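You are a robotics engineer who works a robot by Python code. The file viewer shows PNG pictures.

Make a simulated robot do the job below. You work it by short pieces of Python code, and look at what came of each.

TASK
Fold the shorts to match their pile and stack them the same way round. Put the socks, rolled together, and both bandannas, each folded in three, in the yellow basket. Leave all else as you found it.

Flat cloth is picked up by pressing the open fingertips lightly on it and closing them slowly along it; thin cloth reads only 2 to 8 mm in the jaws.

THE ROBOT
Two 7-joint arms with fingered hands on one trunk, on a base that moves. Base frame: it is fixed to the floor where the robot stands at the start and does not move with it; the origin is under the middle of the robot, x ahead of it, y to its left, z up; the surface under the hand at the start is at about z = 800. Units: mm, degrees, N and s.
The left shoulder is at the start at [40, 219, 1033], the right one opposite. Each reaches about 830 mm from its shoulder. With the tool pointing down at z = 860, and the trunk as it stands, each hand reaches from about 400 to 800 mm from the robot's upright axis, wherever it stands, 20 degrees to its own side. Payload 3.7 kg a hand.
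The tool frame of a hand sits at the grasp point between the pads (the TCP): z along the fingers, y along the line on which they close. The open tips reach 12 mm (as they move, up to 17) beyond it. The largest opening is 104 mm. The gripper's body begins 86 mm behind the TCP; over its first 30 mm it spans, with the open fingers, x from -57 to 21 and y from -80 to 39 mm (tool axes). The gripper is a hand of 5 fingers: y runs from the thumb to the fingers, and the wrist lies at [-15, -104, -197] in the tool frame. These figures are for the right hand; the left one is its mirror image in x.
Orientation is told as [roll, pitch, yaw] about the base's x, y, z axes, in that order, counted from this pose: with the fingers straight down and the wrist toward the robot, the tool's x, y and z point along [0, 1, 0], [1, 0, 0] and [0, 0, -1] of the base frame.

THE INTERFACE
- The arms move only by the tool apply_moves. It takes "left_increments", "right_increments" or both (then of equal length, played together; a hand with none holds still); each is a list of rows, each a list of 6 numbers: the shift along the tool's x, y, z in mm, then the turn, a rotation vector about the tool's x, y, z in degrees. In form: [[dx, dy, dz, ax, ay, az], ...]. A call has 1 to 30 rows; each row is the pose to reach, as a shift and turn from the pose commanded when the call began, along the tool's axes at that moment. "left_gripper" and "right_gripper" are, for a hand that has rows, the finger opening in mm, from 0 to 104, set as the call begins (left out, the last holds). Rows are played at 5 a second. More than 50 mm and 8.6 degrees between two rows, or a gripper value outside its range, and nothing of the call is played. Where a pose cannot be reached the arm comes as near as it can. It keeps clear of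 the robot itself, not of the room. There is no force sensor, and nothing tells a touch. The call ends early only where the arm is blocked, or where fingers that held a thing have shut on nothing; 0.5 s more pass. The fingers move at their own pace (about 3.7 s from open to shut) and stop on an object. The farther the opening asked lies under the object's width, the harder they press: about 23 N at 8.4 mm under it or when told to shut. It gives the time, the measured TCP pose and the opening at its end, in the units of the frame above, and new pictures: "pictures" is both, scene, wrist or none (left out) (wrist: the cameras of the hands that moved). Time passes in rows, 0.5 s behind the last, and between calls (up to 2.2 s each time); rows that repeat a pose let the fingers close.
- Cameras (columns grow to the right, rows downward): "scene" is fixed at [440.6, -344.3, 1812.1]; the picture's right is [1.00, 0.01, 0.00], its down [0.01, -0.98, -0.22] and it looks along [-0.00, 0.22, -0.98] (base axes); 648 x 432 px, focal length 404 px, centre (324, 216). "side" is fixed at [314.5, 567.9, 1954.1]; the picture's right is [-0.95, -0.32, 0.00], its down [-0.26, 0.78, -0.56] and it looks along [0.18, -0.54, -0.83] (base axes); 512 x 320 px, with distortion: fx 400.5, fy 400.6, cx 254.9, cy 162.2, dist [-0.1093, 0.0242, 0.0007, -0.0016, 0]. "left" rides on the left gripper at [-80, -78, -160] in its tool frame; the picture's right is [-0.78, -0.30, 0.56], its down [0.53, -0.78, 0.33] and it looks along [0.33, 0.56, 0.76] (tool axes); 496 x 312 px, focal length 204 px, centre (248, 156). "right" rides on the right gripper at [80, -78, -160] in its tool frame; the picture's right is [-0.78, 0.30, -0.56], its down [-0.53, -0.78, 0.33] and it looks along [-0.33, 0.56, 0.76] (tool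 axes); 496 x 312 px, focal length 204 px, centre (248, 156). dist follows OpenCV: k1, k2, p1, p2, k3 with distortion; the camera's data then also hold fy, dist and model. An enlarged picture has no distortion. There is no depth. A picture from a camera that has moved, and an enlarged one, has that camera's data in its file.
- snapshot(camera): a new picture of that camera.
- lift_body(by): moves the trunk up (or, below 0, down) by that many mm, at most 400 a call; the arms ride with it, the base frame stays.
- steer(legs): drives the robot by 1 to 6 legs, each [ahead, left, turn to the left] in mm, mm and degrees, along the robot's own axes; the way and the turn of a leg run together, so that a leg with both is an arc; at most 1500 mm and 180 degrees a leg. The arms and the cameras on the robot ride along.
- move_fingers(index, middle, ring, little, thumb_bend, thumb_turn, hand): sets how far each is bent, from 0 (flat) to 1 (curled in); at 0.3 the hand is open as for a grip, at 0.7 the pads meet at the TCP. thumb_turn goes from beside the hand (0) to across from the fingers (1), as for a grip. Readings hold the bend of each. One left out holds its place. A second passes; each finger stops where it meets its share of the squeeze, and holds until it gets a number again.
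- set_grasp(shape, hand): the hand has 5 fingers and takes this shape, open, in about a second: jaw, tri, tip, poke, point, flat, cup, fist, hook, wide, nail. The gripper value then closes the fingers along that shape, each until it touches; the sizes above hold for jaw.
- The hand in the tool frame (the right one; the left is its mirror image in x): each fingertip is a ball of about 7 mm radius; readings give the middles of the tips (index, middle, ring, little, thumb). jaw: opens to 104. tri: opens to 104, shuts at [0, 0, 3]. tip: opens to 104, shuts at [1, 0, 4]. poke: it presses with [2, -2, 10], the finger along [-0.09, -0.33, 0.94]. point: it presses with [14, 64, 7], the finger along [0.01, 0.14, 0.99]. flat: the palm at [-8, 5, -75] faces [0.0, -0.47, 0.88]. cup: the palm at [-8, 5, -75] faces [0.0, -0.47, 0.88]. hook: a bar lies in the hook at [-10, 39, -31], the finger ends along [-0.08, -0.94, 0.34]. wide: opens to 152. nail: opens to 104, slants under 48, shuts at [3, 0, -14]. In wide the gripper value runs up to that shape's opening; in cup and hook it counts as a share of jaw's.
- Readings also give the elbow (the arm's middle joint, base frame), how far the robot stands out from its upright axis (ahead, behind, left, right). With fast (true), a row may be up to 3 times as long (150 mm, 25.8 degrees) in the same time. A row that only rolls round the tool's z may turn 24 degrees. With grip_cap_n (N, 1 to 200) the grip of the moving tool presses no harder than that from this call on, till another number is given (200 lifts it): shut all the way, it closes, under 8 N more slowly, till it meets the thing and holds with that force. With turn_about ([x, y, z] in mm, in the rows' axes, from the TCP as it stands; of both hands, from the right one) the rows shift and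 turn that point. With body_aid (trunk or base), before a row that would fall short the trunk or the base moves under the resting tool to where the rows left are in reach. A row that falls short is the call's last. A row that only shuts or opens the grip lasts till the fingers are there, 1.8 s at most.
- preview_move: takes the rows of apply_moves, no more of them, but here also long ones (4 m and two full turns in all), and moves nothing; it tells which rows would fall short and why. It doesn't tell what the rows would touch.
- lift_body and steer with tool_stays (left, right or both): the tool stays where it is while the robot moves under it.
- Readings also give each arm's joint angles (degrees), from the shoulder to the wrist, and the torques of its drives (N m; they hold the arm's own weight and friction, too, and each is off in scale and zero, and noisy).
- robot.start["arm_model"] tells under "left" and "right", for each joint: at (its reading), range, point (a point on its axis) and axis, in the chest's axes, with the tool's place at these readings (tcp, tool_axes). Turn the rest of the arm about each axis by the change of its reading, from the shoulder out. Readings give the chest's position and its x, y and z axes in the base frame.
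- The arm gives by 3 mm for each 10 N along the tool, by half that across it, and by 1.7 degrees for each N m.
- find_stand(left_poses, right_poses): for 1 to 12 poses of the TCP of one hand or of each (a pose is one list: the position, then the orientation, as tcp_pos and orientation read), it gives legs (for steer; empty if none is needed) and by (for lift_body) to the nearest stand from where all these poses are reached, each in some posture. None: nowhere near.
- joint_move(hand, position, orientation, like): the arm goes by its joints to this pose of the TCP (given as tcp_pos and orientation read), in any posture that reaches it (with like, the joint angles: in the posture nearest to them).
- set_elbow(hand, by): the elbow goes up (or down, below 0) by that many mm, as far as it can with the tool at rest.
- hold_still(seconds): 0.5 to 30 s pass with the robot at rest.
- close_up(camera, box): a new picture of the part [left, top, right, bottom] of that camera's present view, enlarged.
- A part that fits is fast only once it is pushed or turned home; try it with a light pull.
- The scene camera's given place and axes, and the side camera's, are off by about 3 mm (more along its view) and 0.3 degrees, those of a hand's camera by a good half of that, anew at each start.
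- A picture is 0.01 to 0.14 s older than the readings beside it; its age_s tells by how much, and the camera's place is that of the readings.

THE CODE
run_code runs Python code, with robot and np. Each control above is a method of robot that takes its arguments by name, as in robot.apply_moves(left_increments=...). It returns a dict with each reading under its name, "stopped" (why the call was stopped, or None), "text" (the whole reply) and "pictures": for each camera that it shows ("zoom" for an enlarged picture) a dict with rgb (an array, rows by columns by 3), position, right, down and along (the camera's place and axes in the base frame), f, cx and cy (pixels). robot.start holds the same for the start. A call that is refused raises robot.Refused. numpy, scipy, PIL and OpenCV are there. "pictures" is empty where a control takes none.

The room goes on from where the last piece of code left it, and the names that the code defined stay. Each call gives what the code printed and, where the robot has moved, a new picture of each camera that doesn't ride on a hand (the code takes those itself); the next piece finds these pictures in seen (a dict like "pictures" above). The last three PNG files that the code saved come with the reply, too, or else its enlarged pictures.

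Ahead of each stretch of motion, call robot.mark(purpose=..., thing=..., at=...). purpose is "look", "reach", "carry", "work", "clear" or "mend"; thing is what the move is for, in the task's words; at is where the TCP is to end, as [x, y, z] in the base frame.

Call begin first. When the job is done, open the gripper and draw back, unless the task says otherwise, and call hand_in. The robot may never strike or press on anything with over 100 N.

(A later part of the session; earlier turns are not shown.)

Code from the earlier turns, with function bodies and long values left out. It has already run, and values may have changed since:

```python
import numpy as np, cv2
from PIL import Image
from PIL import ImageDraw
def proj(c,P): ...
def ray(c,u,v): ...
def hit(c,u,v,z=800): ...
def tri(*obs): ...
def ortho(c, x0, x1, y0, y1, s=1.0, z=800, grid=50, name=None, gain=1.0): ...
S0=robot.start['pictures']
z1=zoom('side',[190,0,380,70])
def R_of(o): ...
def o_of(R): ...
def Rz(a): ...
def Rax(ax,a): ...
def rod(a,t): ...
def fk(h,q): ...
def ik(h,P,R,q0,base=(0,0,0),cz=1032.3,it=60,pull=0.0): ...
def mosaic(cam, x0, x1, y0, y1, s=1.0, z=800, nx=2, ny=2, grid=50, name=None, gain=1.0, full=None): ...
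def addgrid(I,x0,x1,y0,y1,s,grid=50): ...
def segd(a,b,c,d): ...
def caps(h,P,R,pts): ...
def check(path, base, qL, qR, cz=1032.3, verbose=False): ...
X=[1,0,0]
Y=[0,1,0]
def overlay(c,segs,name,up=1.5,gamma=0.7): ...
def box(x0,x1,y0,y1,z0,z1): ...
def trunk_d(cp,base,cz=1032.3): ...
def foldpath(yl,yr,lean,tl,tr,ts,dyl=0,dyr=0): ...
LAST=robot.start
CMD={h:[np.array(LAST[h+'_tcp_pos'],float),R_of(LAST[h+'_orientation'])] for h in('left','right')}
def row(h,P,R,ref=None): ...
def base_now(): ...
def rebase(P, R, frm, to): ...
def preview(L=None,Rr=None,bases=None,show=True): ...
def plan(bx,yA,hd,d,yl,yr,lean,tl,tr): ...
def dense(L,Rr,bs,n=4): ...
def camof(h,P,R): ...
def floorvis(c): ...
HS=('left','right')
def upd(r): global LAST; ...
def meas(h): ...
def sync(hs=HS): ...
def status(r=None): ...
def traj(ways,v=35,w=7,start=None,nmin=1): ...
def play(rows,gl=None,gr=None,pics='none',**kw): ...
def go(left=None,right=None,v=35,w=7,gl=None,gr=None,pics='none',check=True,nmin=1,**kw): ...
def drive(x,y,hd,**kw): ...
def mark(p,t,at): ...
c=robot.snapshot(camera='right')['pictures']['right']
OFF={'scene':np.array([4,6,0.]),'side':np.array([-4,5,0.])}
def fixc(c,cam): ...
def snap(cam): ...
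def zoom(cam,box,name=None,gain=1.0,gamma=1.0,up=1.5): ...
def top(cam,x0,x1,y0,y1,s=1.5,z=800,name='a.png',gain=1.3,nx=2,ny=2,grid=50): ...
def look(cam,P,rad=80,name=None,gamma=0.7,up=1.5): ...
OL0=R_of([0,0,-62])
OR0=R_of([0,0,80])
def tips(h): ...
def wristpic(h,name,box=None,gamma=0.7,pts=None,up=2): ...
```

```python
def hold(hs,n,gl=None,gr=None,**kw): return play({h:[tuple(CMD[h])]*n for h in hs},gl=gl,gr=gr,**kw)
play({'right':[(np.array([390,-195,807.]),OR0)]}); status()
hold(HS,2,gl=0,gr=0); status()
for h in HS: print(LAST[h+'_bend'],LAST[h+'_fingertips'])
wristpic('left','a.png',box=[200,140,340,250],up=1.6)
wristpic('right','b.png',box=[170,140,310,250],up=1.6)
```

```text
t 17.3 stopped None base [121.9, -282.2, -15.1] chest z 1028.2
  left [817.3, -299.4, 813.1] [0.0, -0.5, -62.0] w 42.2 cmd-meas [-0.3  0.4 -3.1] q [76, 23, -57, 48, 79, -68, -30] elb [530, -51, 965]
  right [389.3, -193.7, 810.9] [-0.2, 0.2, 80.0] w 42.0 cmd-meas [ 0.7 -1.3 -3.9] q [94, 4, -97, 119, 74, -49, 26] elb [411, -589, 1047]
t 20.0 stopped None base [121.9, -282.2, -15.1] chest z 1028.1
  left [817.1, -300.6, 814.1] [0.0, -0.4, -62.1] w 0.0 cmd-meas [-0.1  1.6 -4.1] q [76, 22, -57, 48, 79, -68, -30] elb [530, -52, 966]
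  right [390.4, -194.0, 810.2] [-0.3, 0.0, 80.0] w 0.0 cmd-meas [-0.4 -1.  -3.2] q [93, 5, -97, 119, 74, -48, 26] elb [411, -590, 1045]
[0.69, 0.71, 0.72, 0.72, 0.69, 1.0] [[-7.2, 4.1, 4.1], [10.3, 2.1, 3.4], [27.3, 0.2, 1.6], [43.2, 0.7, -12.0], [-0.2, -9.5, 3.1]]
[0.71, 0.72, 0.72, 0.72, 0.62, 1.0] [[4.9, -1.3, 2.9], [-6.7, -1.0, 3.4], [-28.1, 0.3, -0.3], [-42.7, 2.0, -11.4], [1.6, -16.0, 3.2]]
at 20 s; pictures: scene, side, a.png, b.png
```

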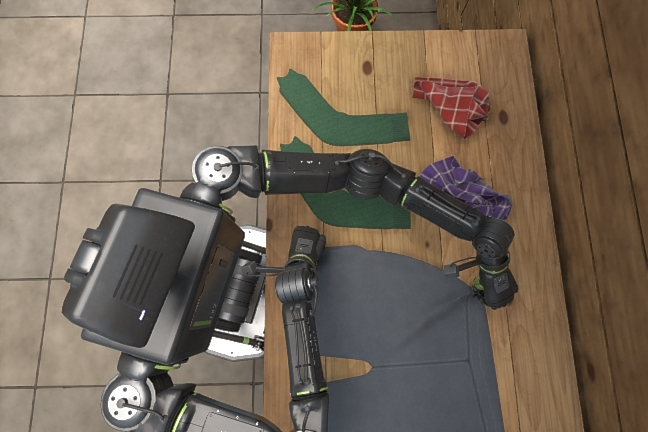

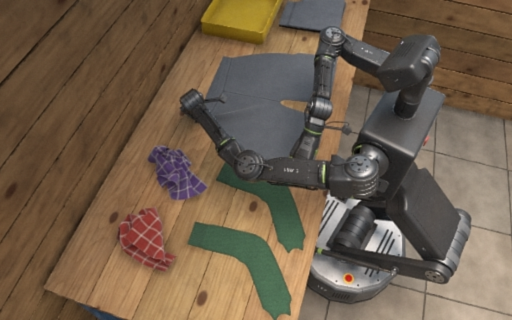

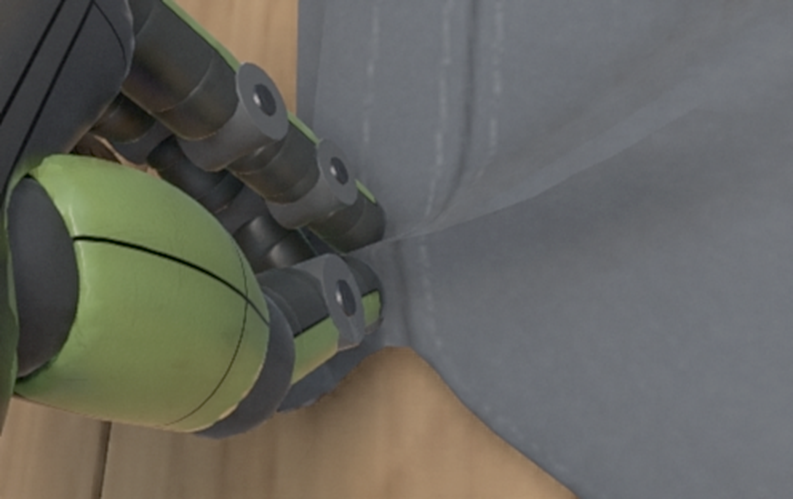

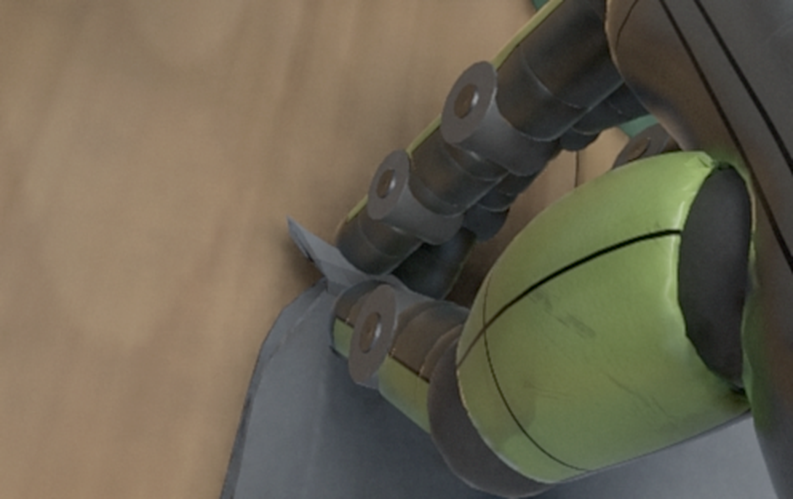

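```python
_=top('side',330,900,-860,-140,1.2,z=803,name='a.png')
_=top('scene',330,900,-620,-140,1.5,z=802,name='b.png')
wristpic('left','c.png')
```

```text
at 20 s; pictures: a.png, b.png, c.png
```

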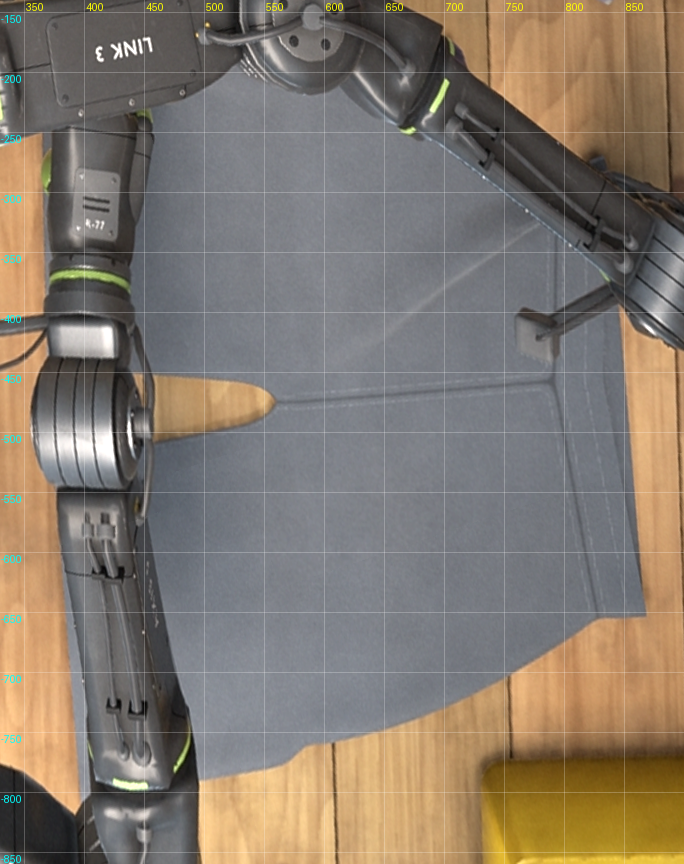

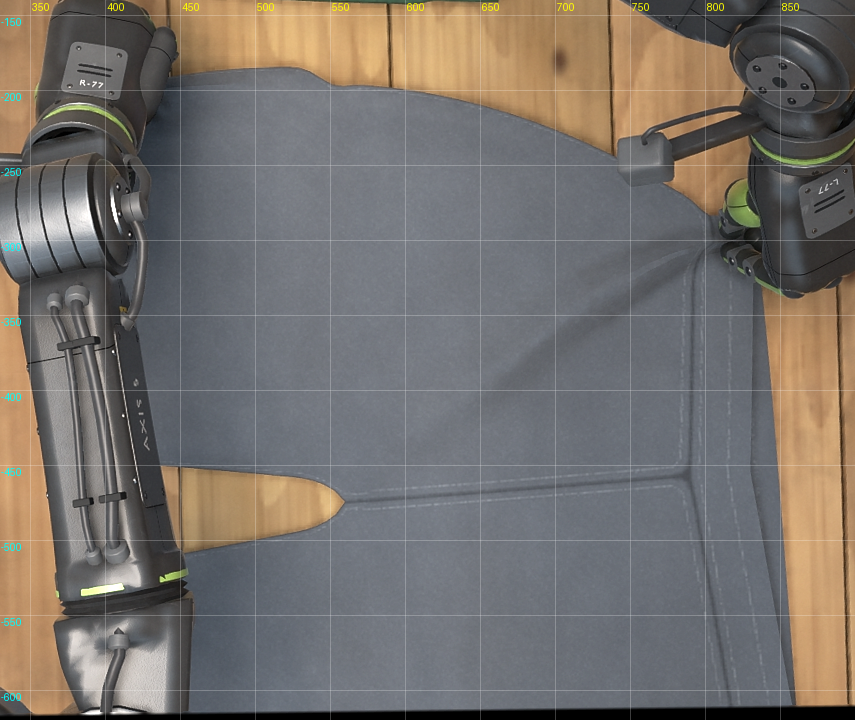

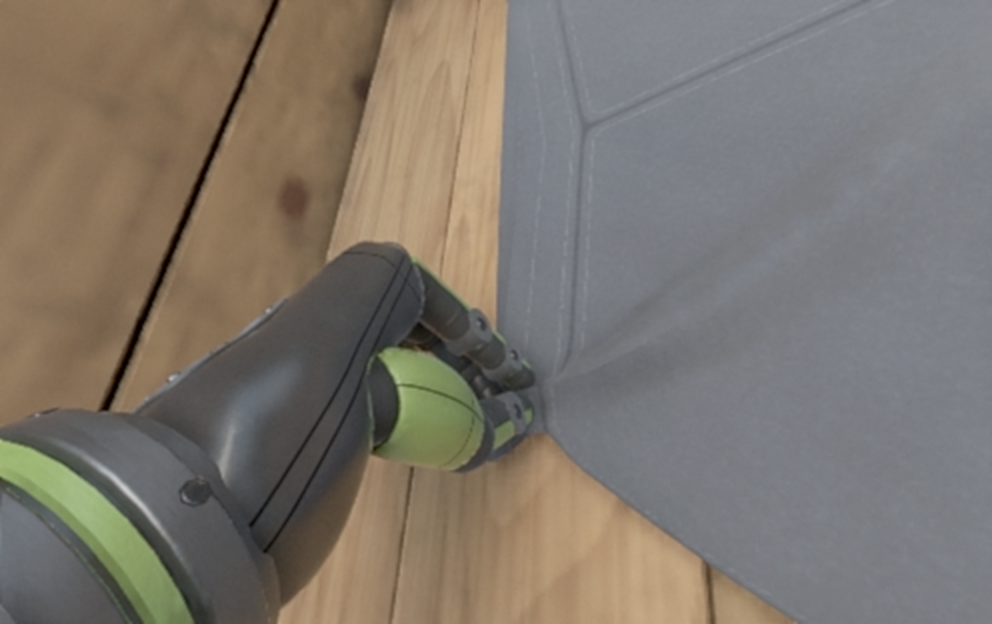

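```python
A=tuple(base_now()); B=(A[0]+12,A[1]-255,A[2])
OL=lambda t,l:Rax(X,28*t)@Rax(Y,-20*l)@OL0
OR=lambda t:Rax(X,32*t)@OR0
L1=[([817,-304,835],OL(0,0.1)),([819,-330,878],OL(.25,.6))]
R1=[([391,-203,850],OR(0.03)),([402,-295,975],OR(.3))]
L2=[([835,-598,862],OL(.8,.9)),([838,-608,826],OL(1,1))]
R2=[([424,-690,925],OR(.7)),([432,-766,826],OR(1))]
preview(L1+L2,R1+R2,[A,A,B,B])
path,bb=dense(L1+L2,R1+R2,[A,A,B,B],2)
print(check(path,bb,LAST['left_joint angles'],LAST['right_joint angles'],verbose=True)[0])
print([round(np.linalg.norm(p[0]-p[2])) for p in path], np.linalg.norm(meas('left')[0]-meas('right')[0]))
```

```text
every row is in reach
left fingertips at the last pose, as now bent (base frame): [[823.0, -357.0, 819.0], [837.0, -351.0, 829.0], [849.0, -346.0, 839.0], [858.0, -348.0, 857.0], [822.0, -344.0, 827.0]]
right fingertips at the last pose, as now bent (base frame): [[414.0, -509.0, 823.0], [426.0, -510.0, 821.0], [447.0, -515.0, 823.0], [462.0, -522.0, 833.0], [416.0, -523.0, 816.0]]
0 err 0 0 arm 55 trunk 43 [ 77.  23. -57.  49.  78. -68. -29.] [ 94.   7. -90. 119.  80. -52.  21.] [528. -55. 977.] [ 402. -605. 1053.]
1 err 0 0 arm 87 trunk 63 [ 80.  22. -60.  53.  74. -67. -25.] [ 95.  19. -81. 123.  92. -55.  13.] [530. -58. 988.] [ 375. -663. 1062.]
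2 err 0 0 arm 137 trunk 85 [ 82.  21. -63.  56.  69. -67. -21.] [ 94.  28. -69. 123. 105. -60.   3.] [ 532.  -64. 1002.] [ 344. -706. 1063.]
3 err 0 0 arm 190 trunk 111 [ 84.  18. -68.  55.  65. -68. -21.] [ 80.  44. -62. 126. 111. -60. -13.] [ 545. -338. 1009.] [  292. -1019.  1003.]
4 err 0 0 arm 197 trunk 154 [ 85.  14. -72.  52.  60. -70. -21.] [ 64.  56. -52. 123. 121. -63. -34.] [ 544. -360. 1015.] [  220. -1049.   961.]
5 err 0 0 arm 209 trunk 190 [ 85.  12. -74.  50.  58. -69. -22.] [ 48.  59. -44. 118. 125. -64. -50.] [ 543. -372. 1009.] [  177. -1051.   927.]
6 err 0 0 arm 228 trunk 217 [ 84.  10. -76.  48.  56. -67. -22.] [ 33.  58. -35. 109. 128. -70. -64.] [ 541. -385. 1003.] [  150. -1042.   894.]
{'err': 0, 'arm': 54, 'trunk': 43, 'low': 893, 'lim': 17, 'ymin': -1051}
[438, 431, 430, 423, 426, 428, 436] 439.831399515769
at 20 s; pictures: scene, side
```

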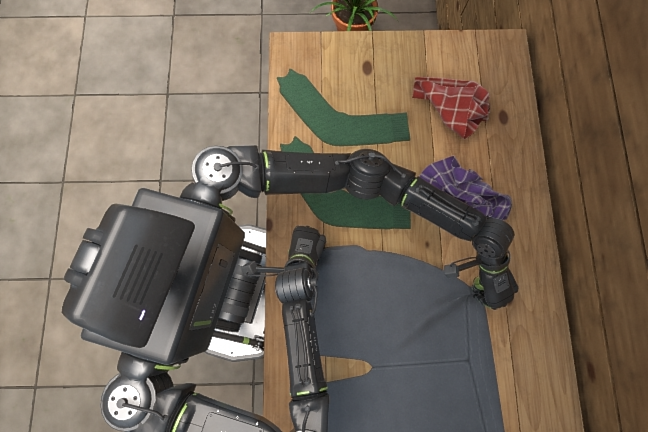

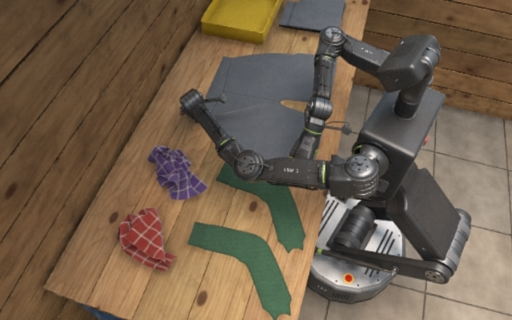

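```python
mark('work','shorts',[838,-608,826])
go(left=L1,right=R1,v=[18,28]); status()
wristpic('left','a.png'); wristpic('right','b.png')
```

```text
t 22.4 stopped None base [121.9, -282.2, -15.1] chest z 1031.3
  left [818.5, -331.5, 878.7] [13.7, 0.7, -62.6] w 0.0 cmd-meas [ 0.5  1.5 -0.7] q [82, 21, -63, 58, 69, -68, -20] elb [535, -60, 1001]
  right [401.6, -295.5, 974.9] [1.5, -9.2, 79.8] w 0.0 cmd-meas [0.4 0.5 0.1] q [100, 30, -74, 124, 108, -56, 3] elb [338, -711, 1088]
at 23 s; pictures: scene, side, a.png, b.png
```

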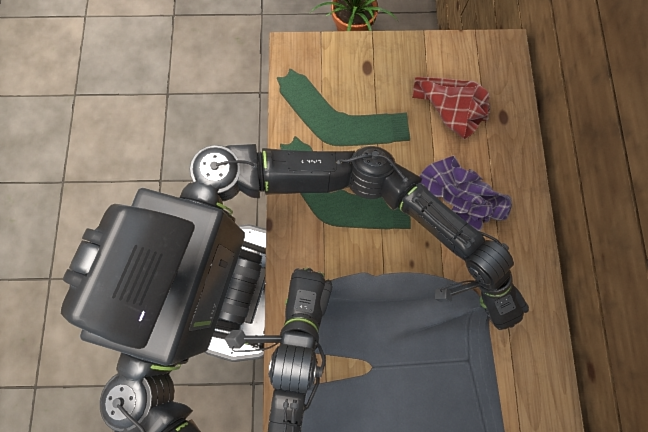

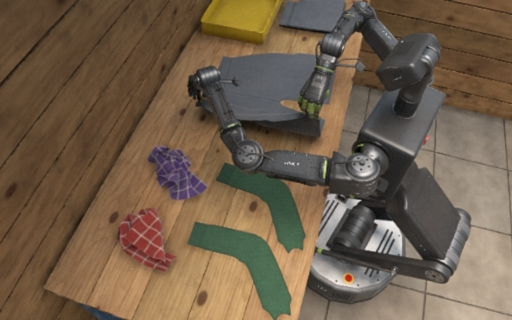

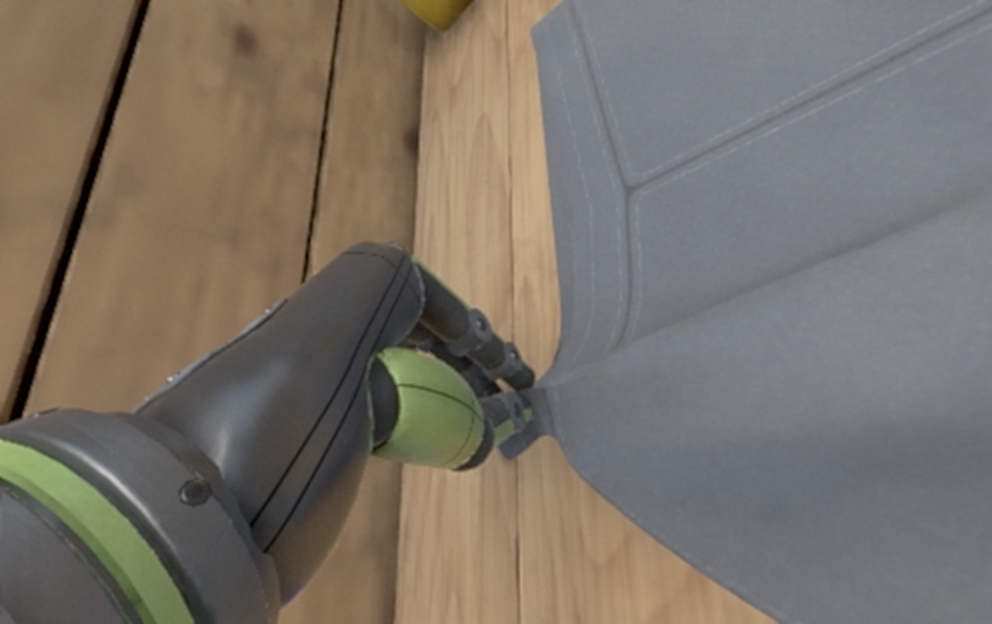

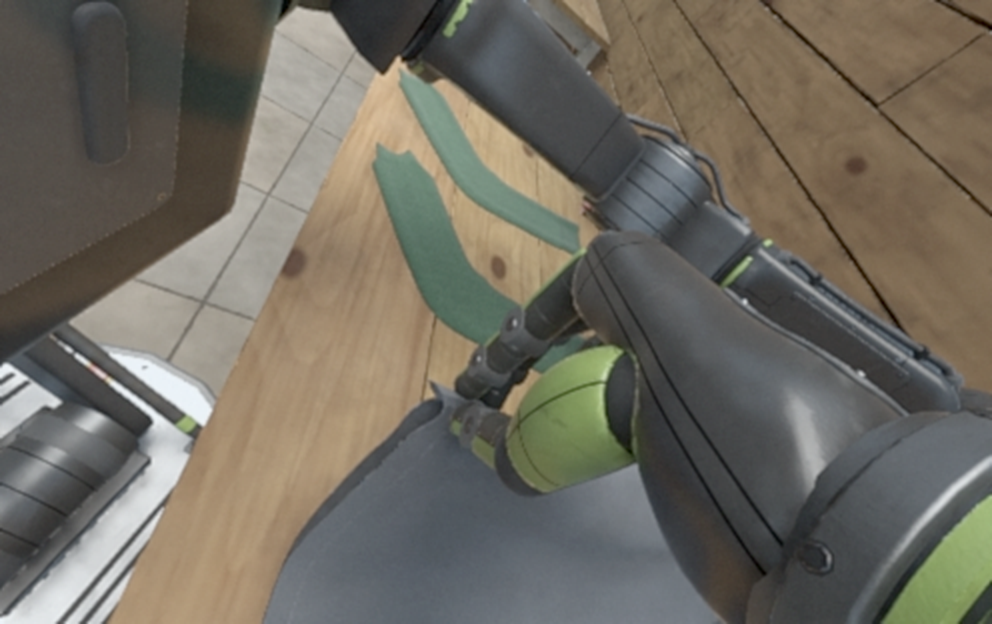

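```python
_=look('side',[600,-330,860],200,'a.png',up=1.9)
_=look('scene',[600,-330,860],190,'b.png',up=1.5)
```

```text
at 23 s; pictures: a.png, b.png
```

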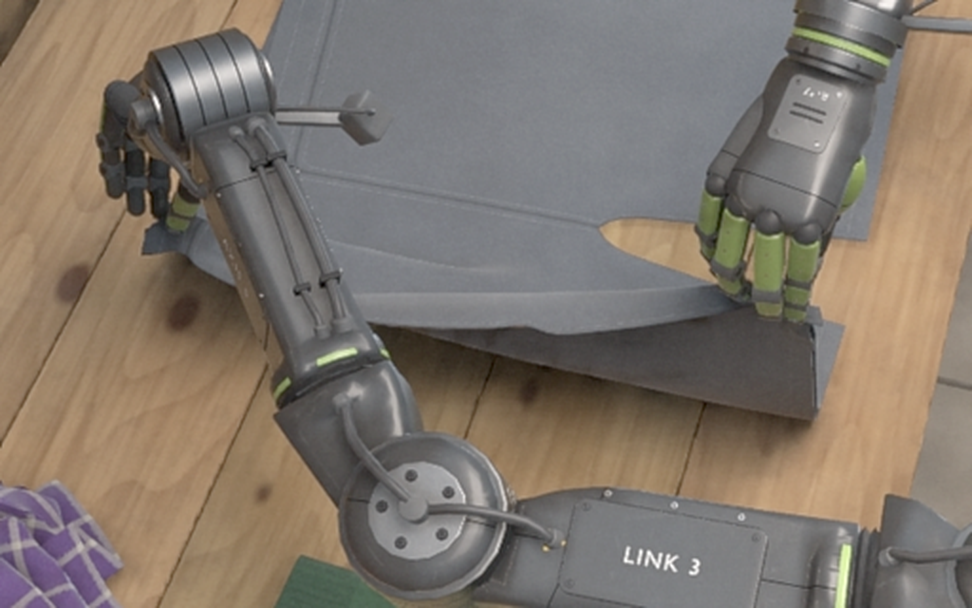

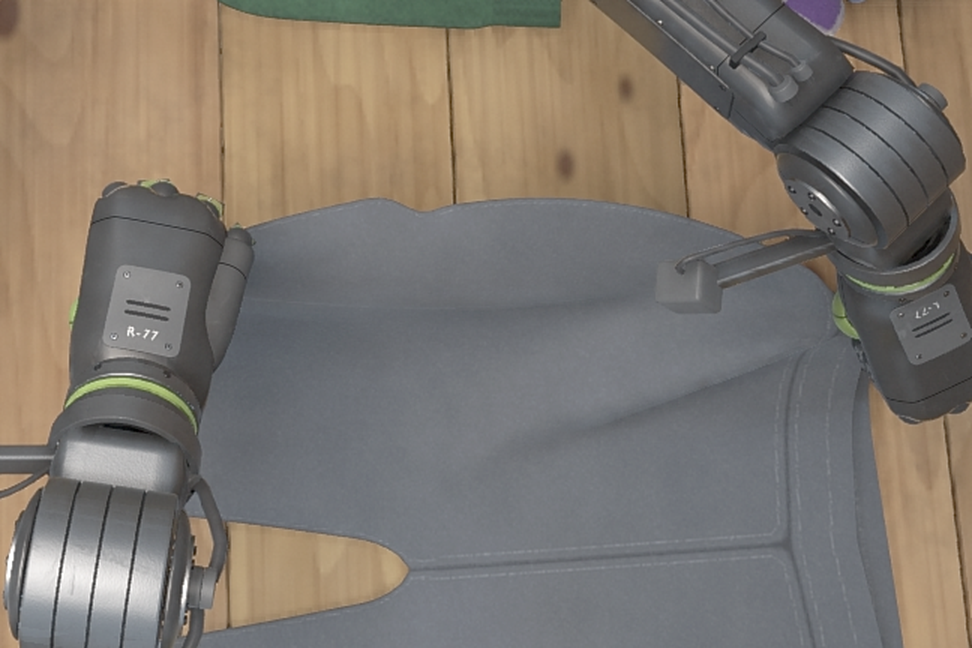

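```python
drive(*B); status()
_=top('side',330,900,-860,-340,1.5,z=803,name='a.png')
wristpic('left','b.png'); wristpic('right','c.png')
```

```text
t 25.0 stopped None base [138.1, -543.2, -14.9] chest z 1031.3
  left [828.3, -597.1, 878.5] [13.7, 0.7, -62.8] w 0.0 cmd-meas [0. 0. 0.] q [82, 21, -63, 58, 69, -68, -20] elb [546, -324, 1000]
  right [411.7, -559.9, 975.0] [1.7, -9.7, 79.6] w 0.0 cmd-meas [0. 0. 0.] q [100, 30, -74, 124, 108, -55, 3] elb [347, -976, 1086]
at 26 s; pictures: scene, side, a.png, b.png, c.png
```

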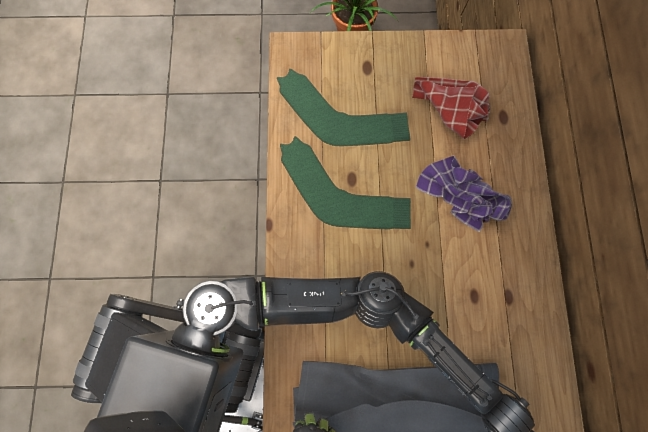

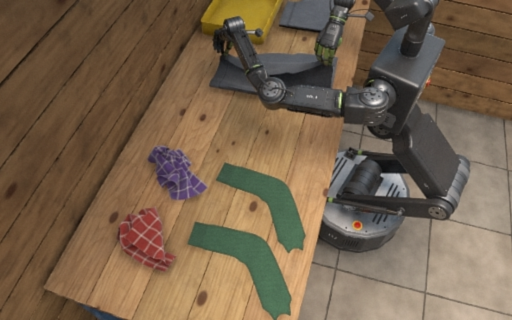

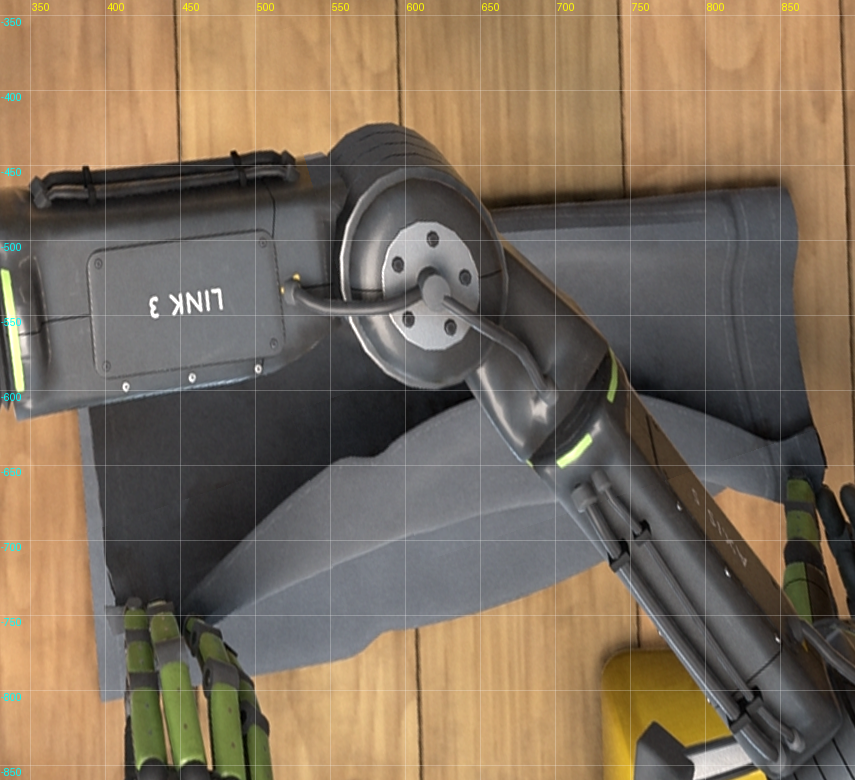

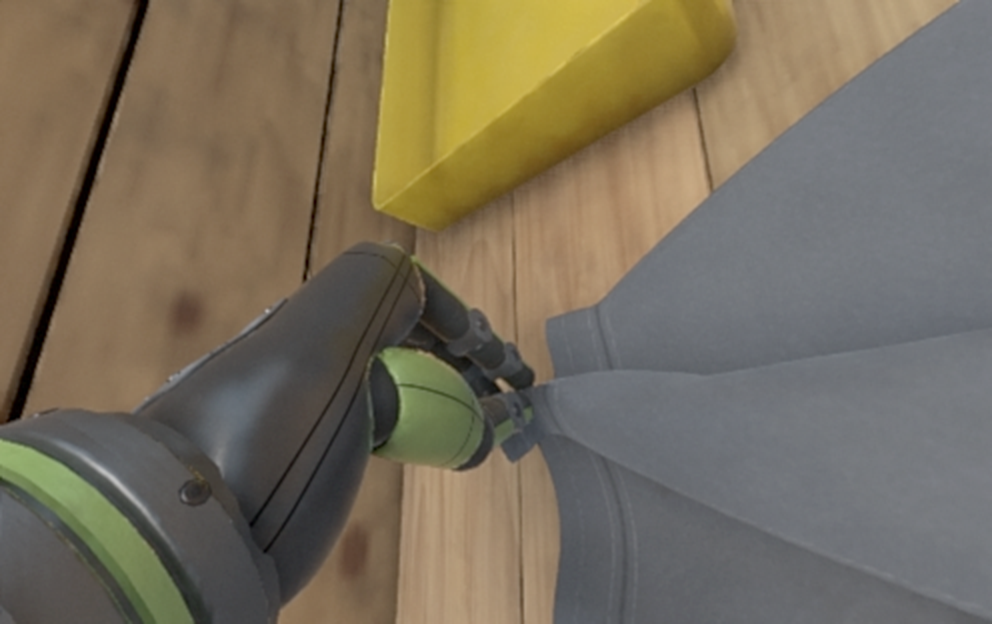

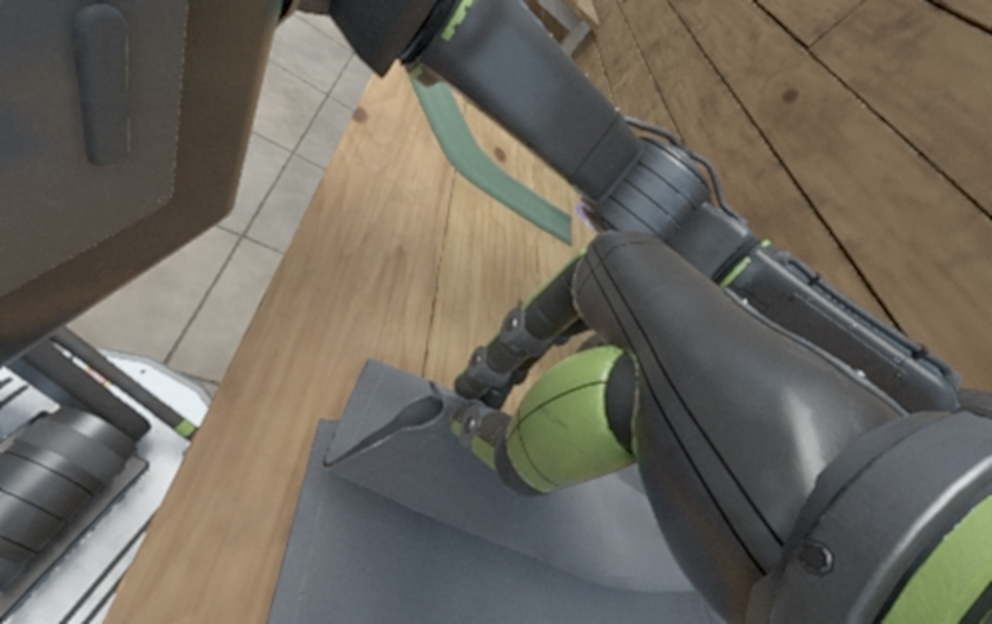

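```python
cl=snap('left'); cr=snap('right')
print('waist corner',hit(cl,273,159,806),hit(cl,299,152,806))
print('lower inner hem',hit(cr,160,210,802),'upper inner hem',hit(cr,185,180,802),'crease',hit(cr,163,232,806))
_=top('scene',330,900,-620,-400,1.6,z=805,name='a.png')
print(tips('left').round(0),tips('right').round(0))
```

```text
waist corner [ 861.42863983 -649.93204574  806.        ] [ 820.56127894 -651.80980108  806.        ]
lower inner hem [ 373.42961702 -533.3229808   802.        ] upper inner hem [ 397.33051647 -471.37532628  802.        ] crease [ 386.3769141  -563.99730759  806.        ]
[[ 826. -603.  873.]
 [ 839. -594.  878.]
 [ 852. -585.  883.]
 [ 864. -580.  900.]
 [ 825. -588.  876.]] [[ 407. -560.  972.]
 [ 419. -561.  971.]
 [ 438. -567.  974.]
 [ 454. -567.  985.]
 [ 408. -573.  971.]]
at 26 s; pictures: a.png
```

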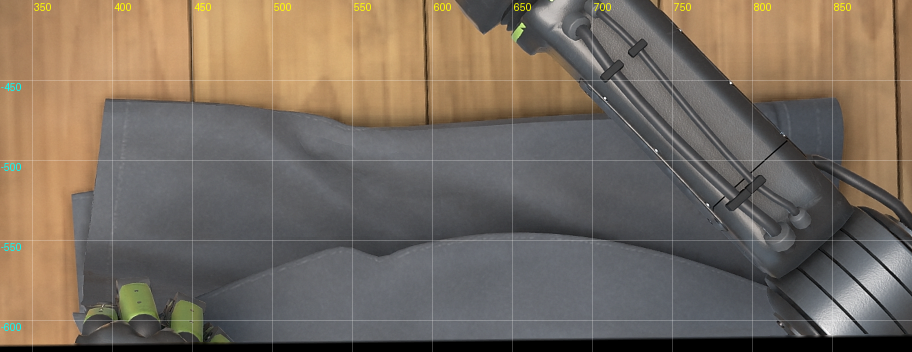

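```python
OL=lambda t,l:Rax(X,34*t)@Rax(Y,-20*l)@OL0
OR=lambda t:Rax(X,34*t)@OR0
L2=[([832,-603,866],OL(.8,.9)),([835,-610,832],OL(1,1))]
R2=[([420,-690,925],OR(.7)),([427,-762,830],OR(1))]
go(left=L2,right=R2,v=[28,20]); status()
_=top('side',330,900,-860,-400,1.5,z=805,name='a.png')
wristpic('left','b.png'); wristpic('right','c.png')
```

```text
t 29.6 stopped None base [138.1, -543.2, -14.9] chest z 1031.6
  left [834.9, -609.4, 831.8] [33.4, 21.1, -61.5] w 0.0 cmd-meas [ 0.1 -0.6  0.2] q [85, 8, -76, 47, 53, -73, -22] elb [541, -401, 1008]
  right [427.3, -761.2, 831.1] [6.7, -33.3, 78.1] w 0.0 cmd-meas [-0.3 -0.8 -1.1] q [53, 67, -63, 112, 143, -58, -74] elb [153, -1071, 955]
at 31 s; pictures: scene, side, a.png, b.png, c.png
```

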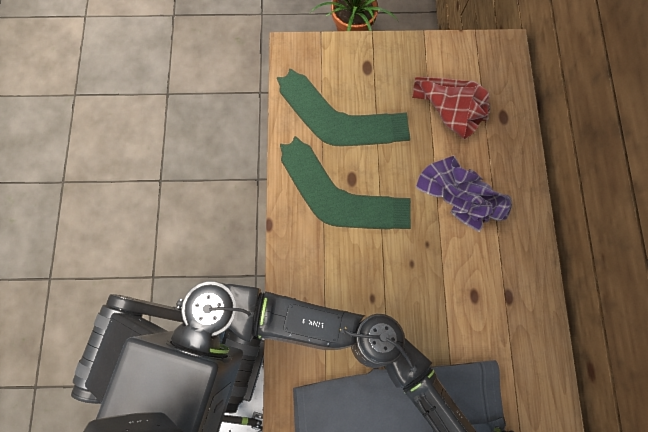

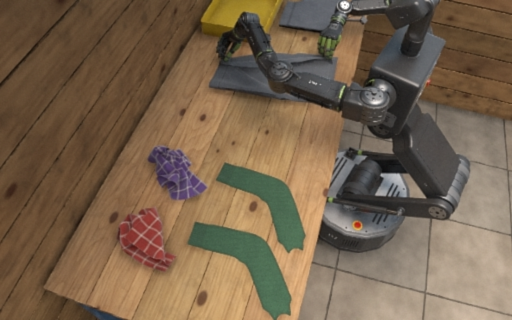

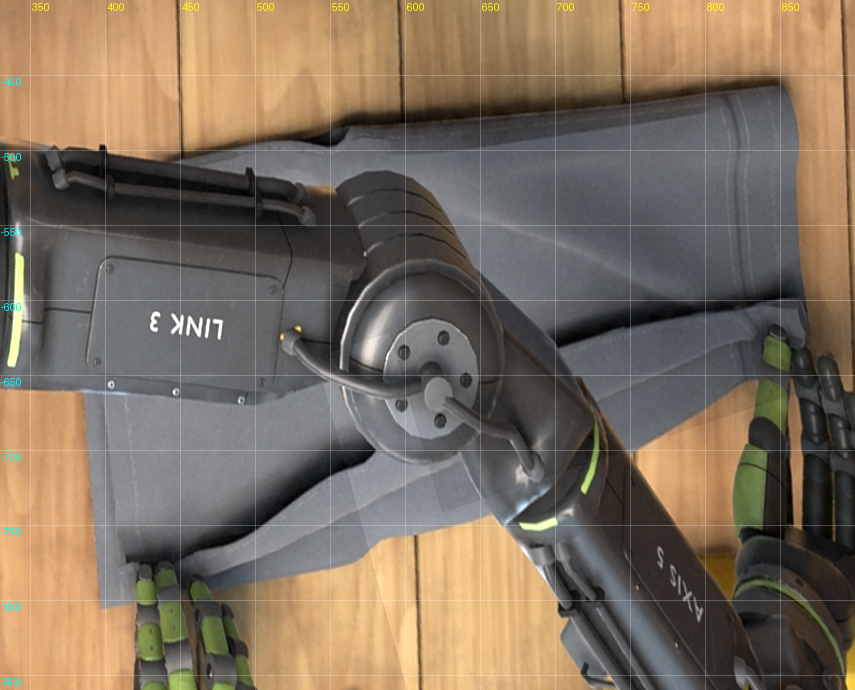

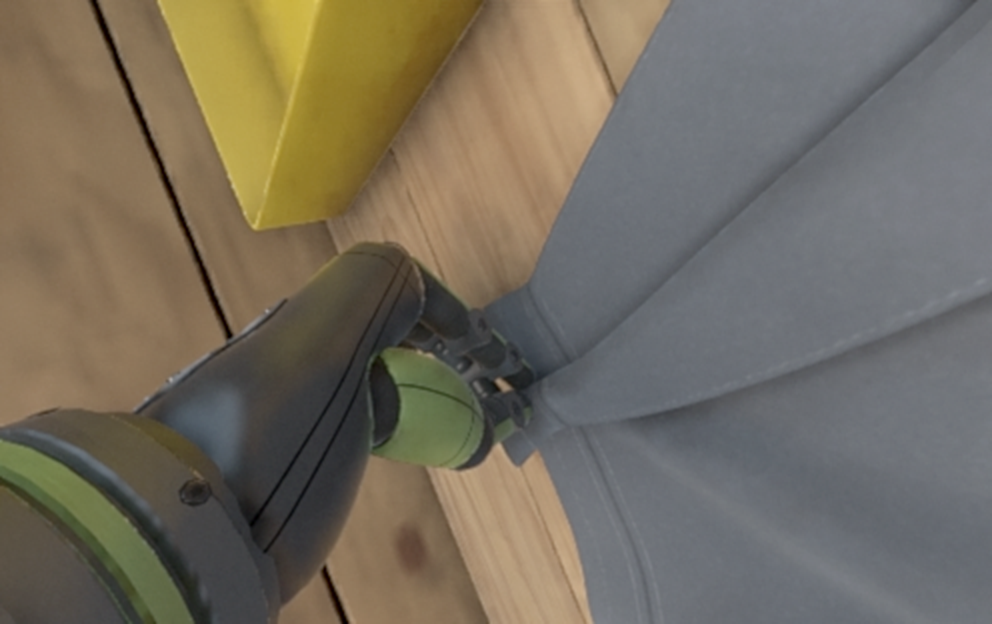

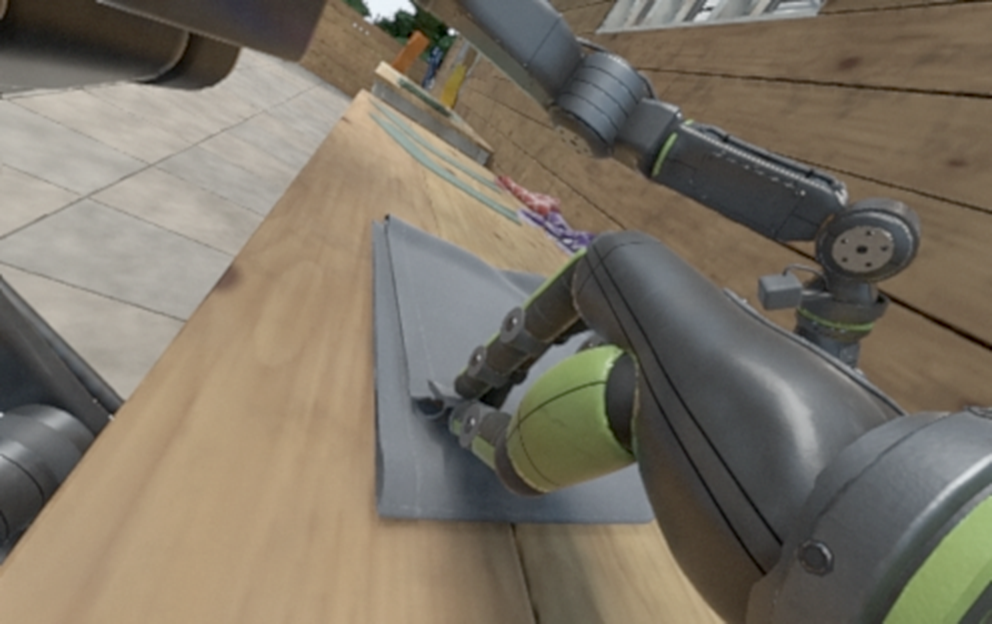

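```python
_=top('scene',330,900,-620,-400,1.6,z=805,name='a.png')
_=look('side',[840,-600,830],70,'b.png',up=1.8)
```

```text
at 31 s; pictures: a.png, b.png
```

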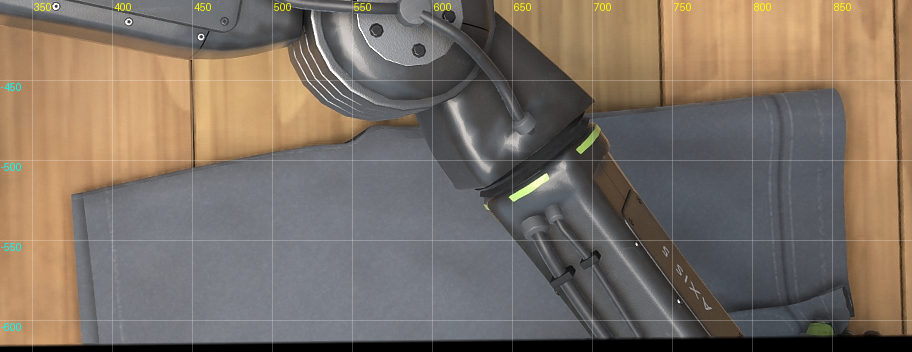

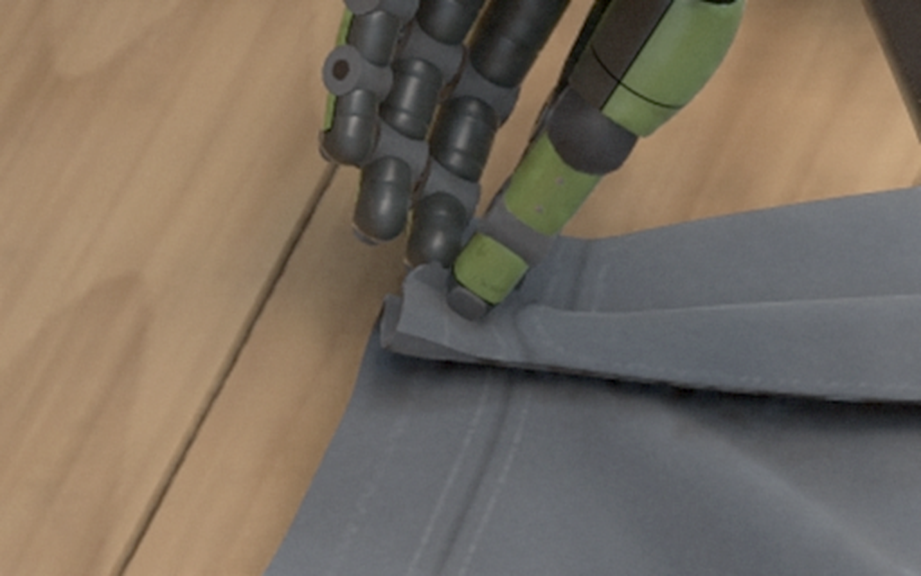

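```python
go(left=[([836,-618,830],OL(1,1))],right=[([422,-765,829],OR(1))],v=8)
mark('clear','shorts',[830,-640,900])
hold(HS,1,gl=36,gr=36)
print(LAST['left_grip_width'],LAST['right_grip_width'])
go(left=[([836,-636,848],OL(1,1)),([815,-640,905],OL(.6,1))],right=[([422,-785,848],OR(1)),([430,-790,905],OR(.5))],v=[15,30]); status()
_=top('side',330,900,-860,-400,1.5,z=805,name='a.png')
wristpic('left','b.png'); wristpic('right','c.png')
```

```text
36.6 36.0
t 34.4 stopped None base [138.1, -543.2, -14.9] chest z 1033.6
  left [814.9, -639.2, 904.6] [27.2, 9.0, -63.5] w 36.7 cmd-meas [ 0.1 -0.8  0.4] q [88, 13, -70, 58, 58, -73, -16] elb [546, -373, 1030]
  right [429.9, -789.0, 905.8] [3.0, -16.9, 79.5] w 36.0 cmd-meas [ 0.1 -1.  -0.8] q [70, 67, -60, 116, 130, -69, -51] elb [170, -1076, 996]
at 34 s; pictures: scene, side, a.png, b.png, c.png
```

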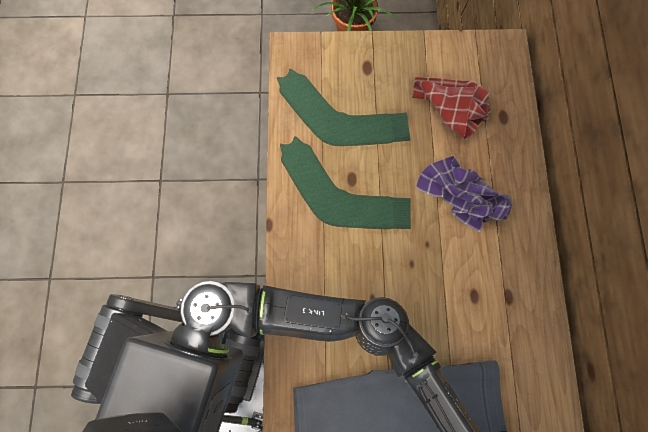

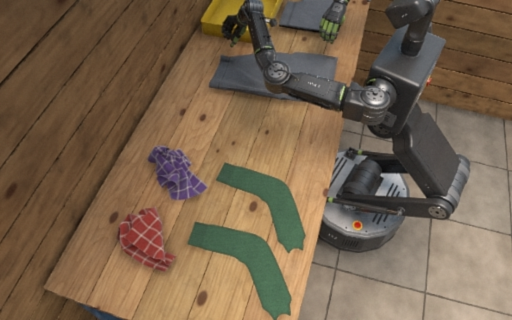

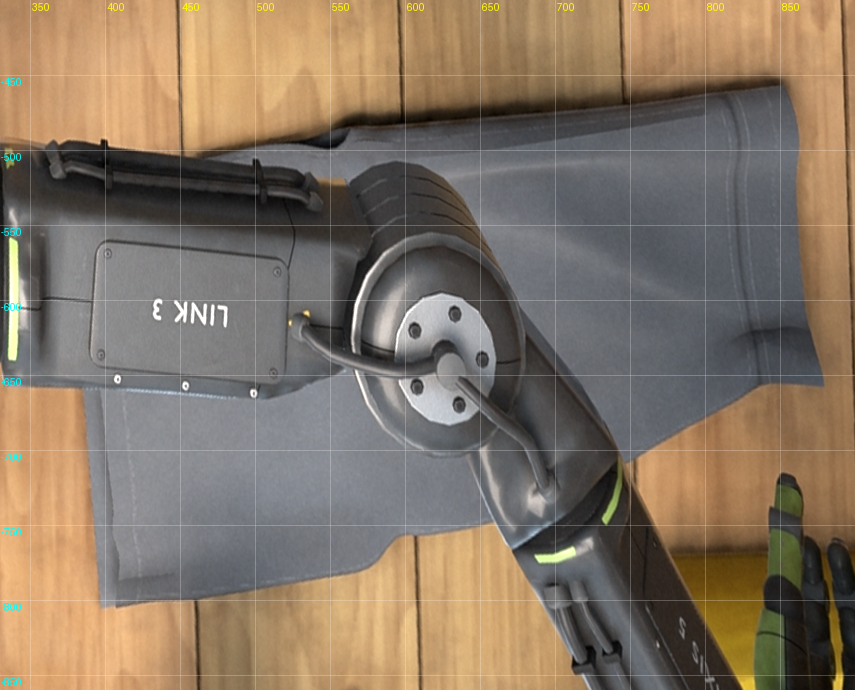

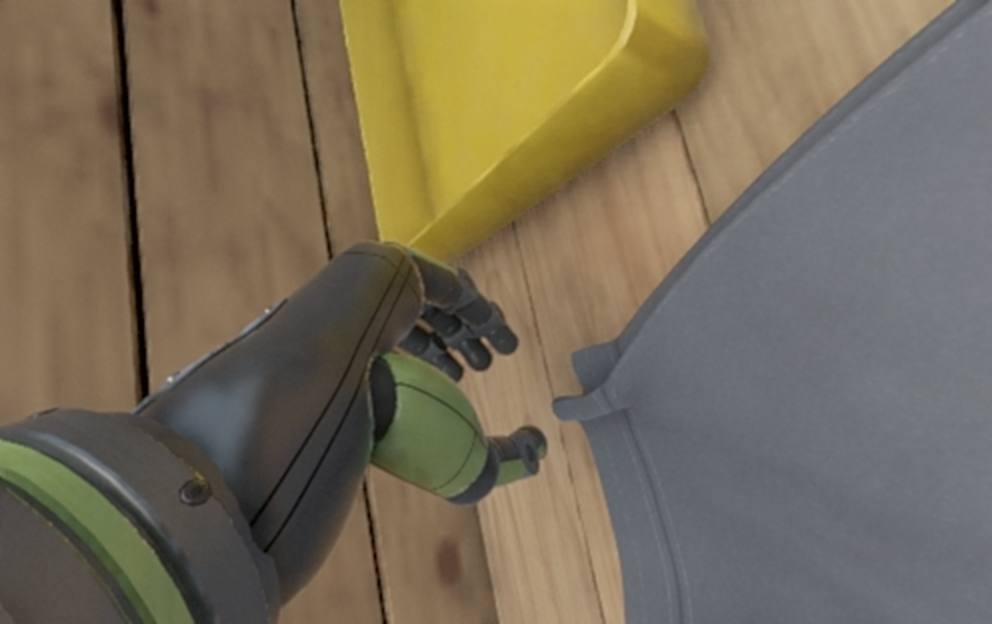

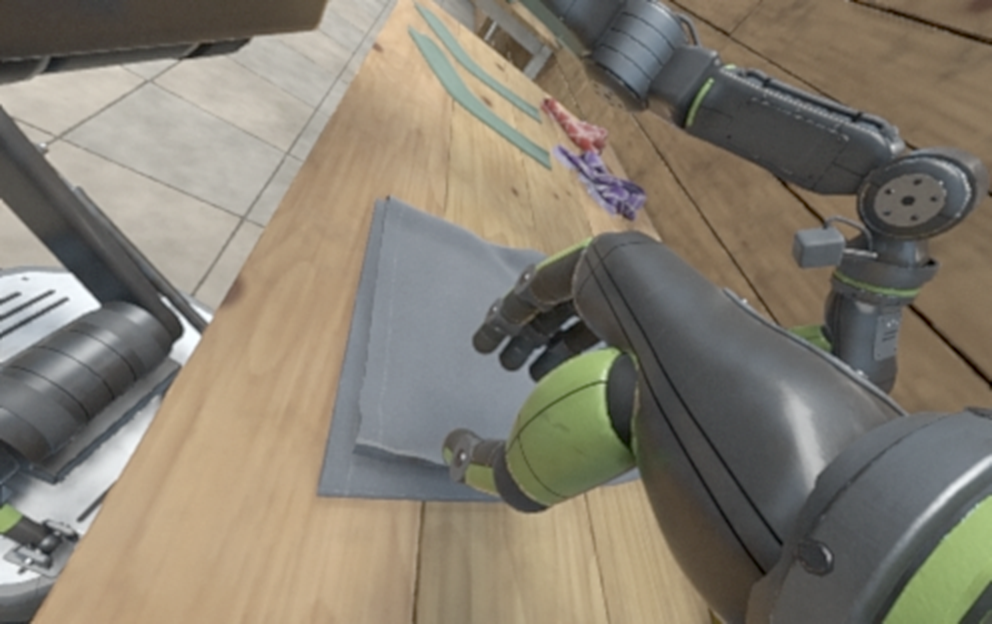

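```python
_=look('side',[850,-630,815],50,'a.png',up=1.6)
wristpic('left','b.png',box=[250,150,340,230],up=1.6); wristpic('right','c.png',box=[140,190,260,270],up=1.6)
```

```text
at 34 s; pictures: a.png, b.png, c.png
```

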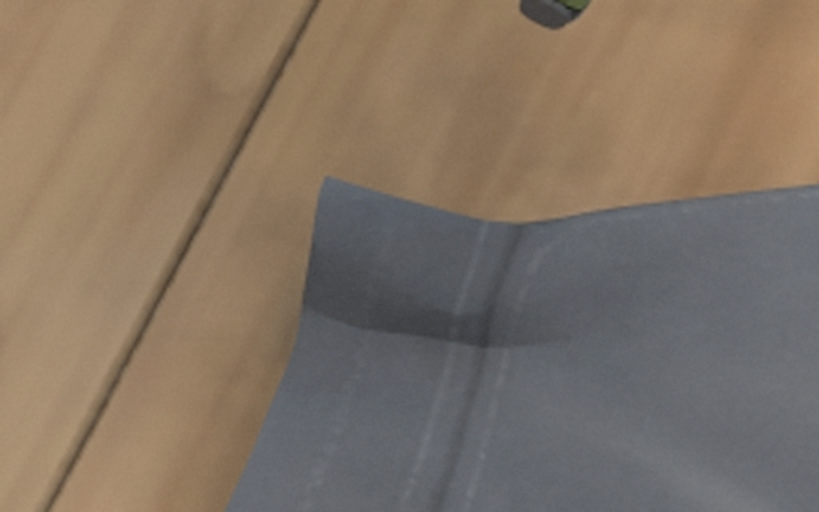

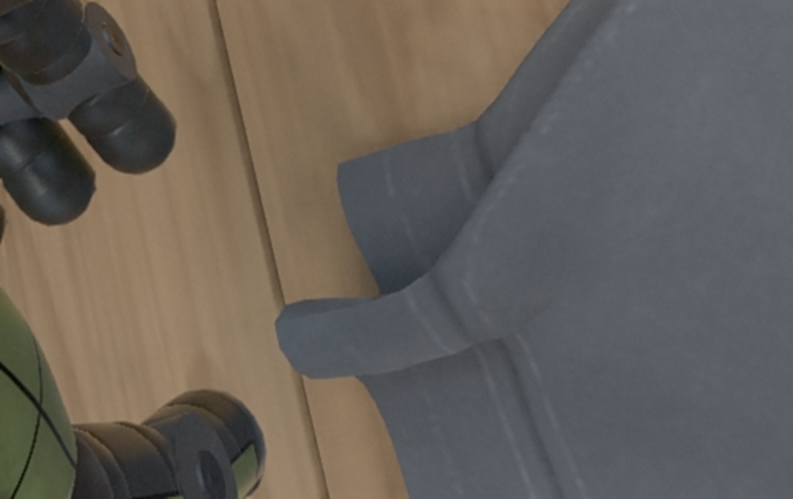

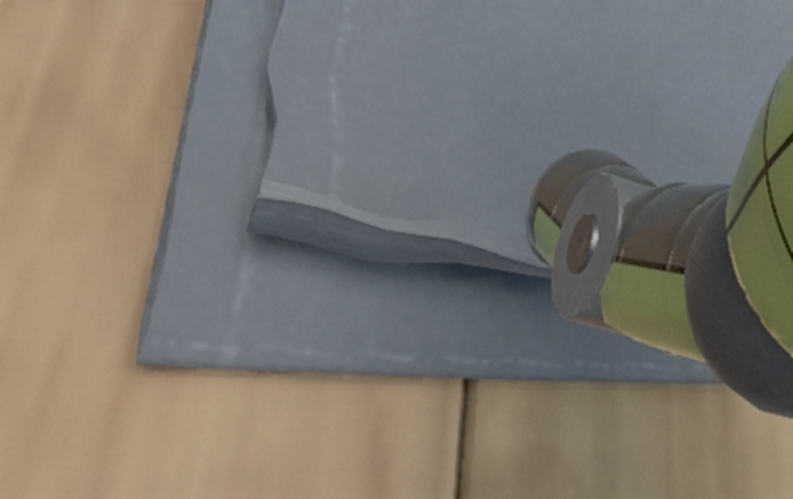

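```python
ortho(fixc(S0['side'],'side'),-900,500,-2000,-900,0.6,z=0,grid=100,name='a.png',gain=1.4)
ortho(fixc(z1,'side'),380,780,-1280,-880,2.2,z=822,name='b.png',gain=1.4)
```

```text
at 34 s; pictures: a.png, b.png
```

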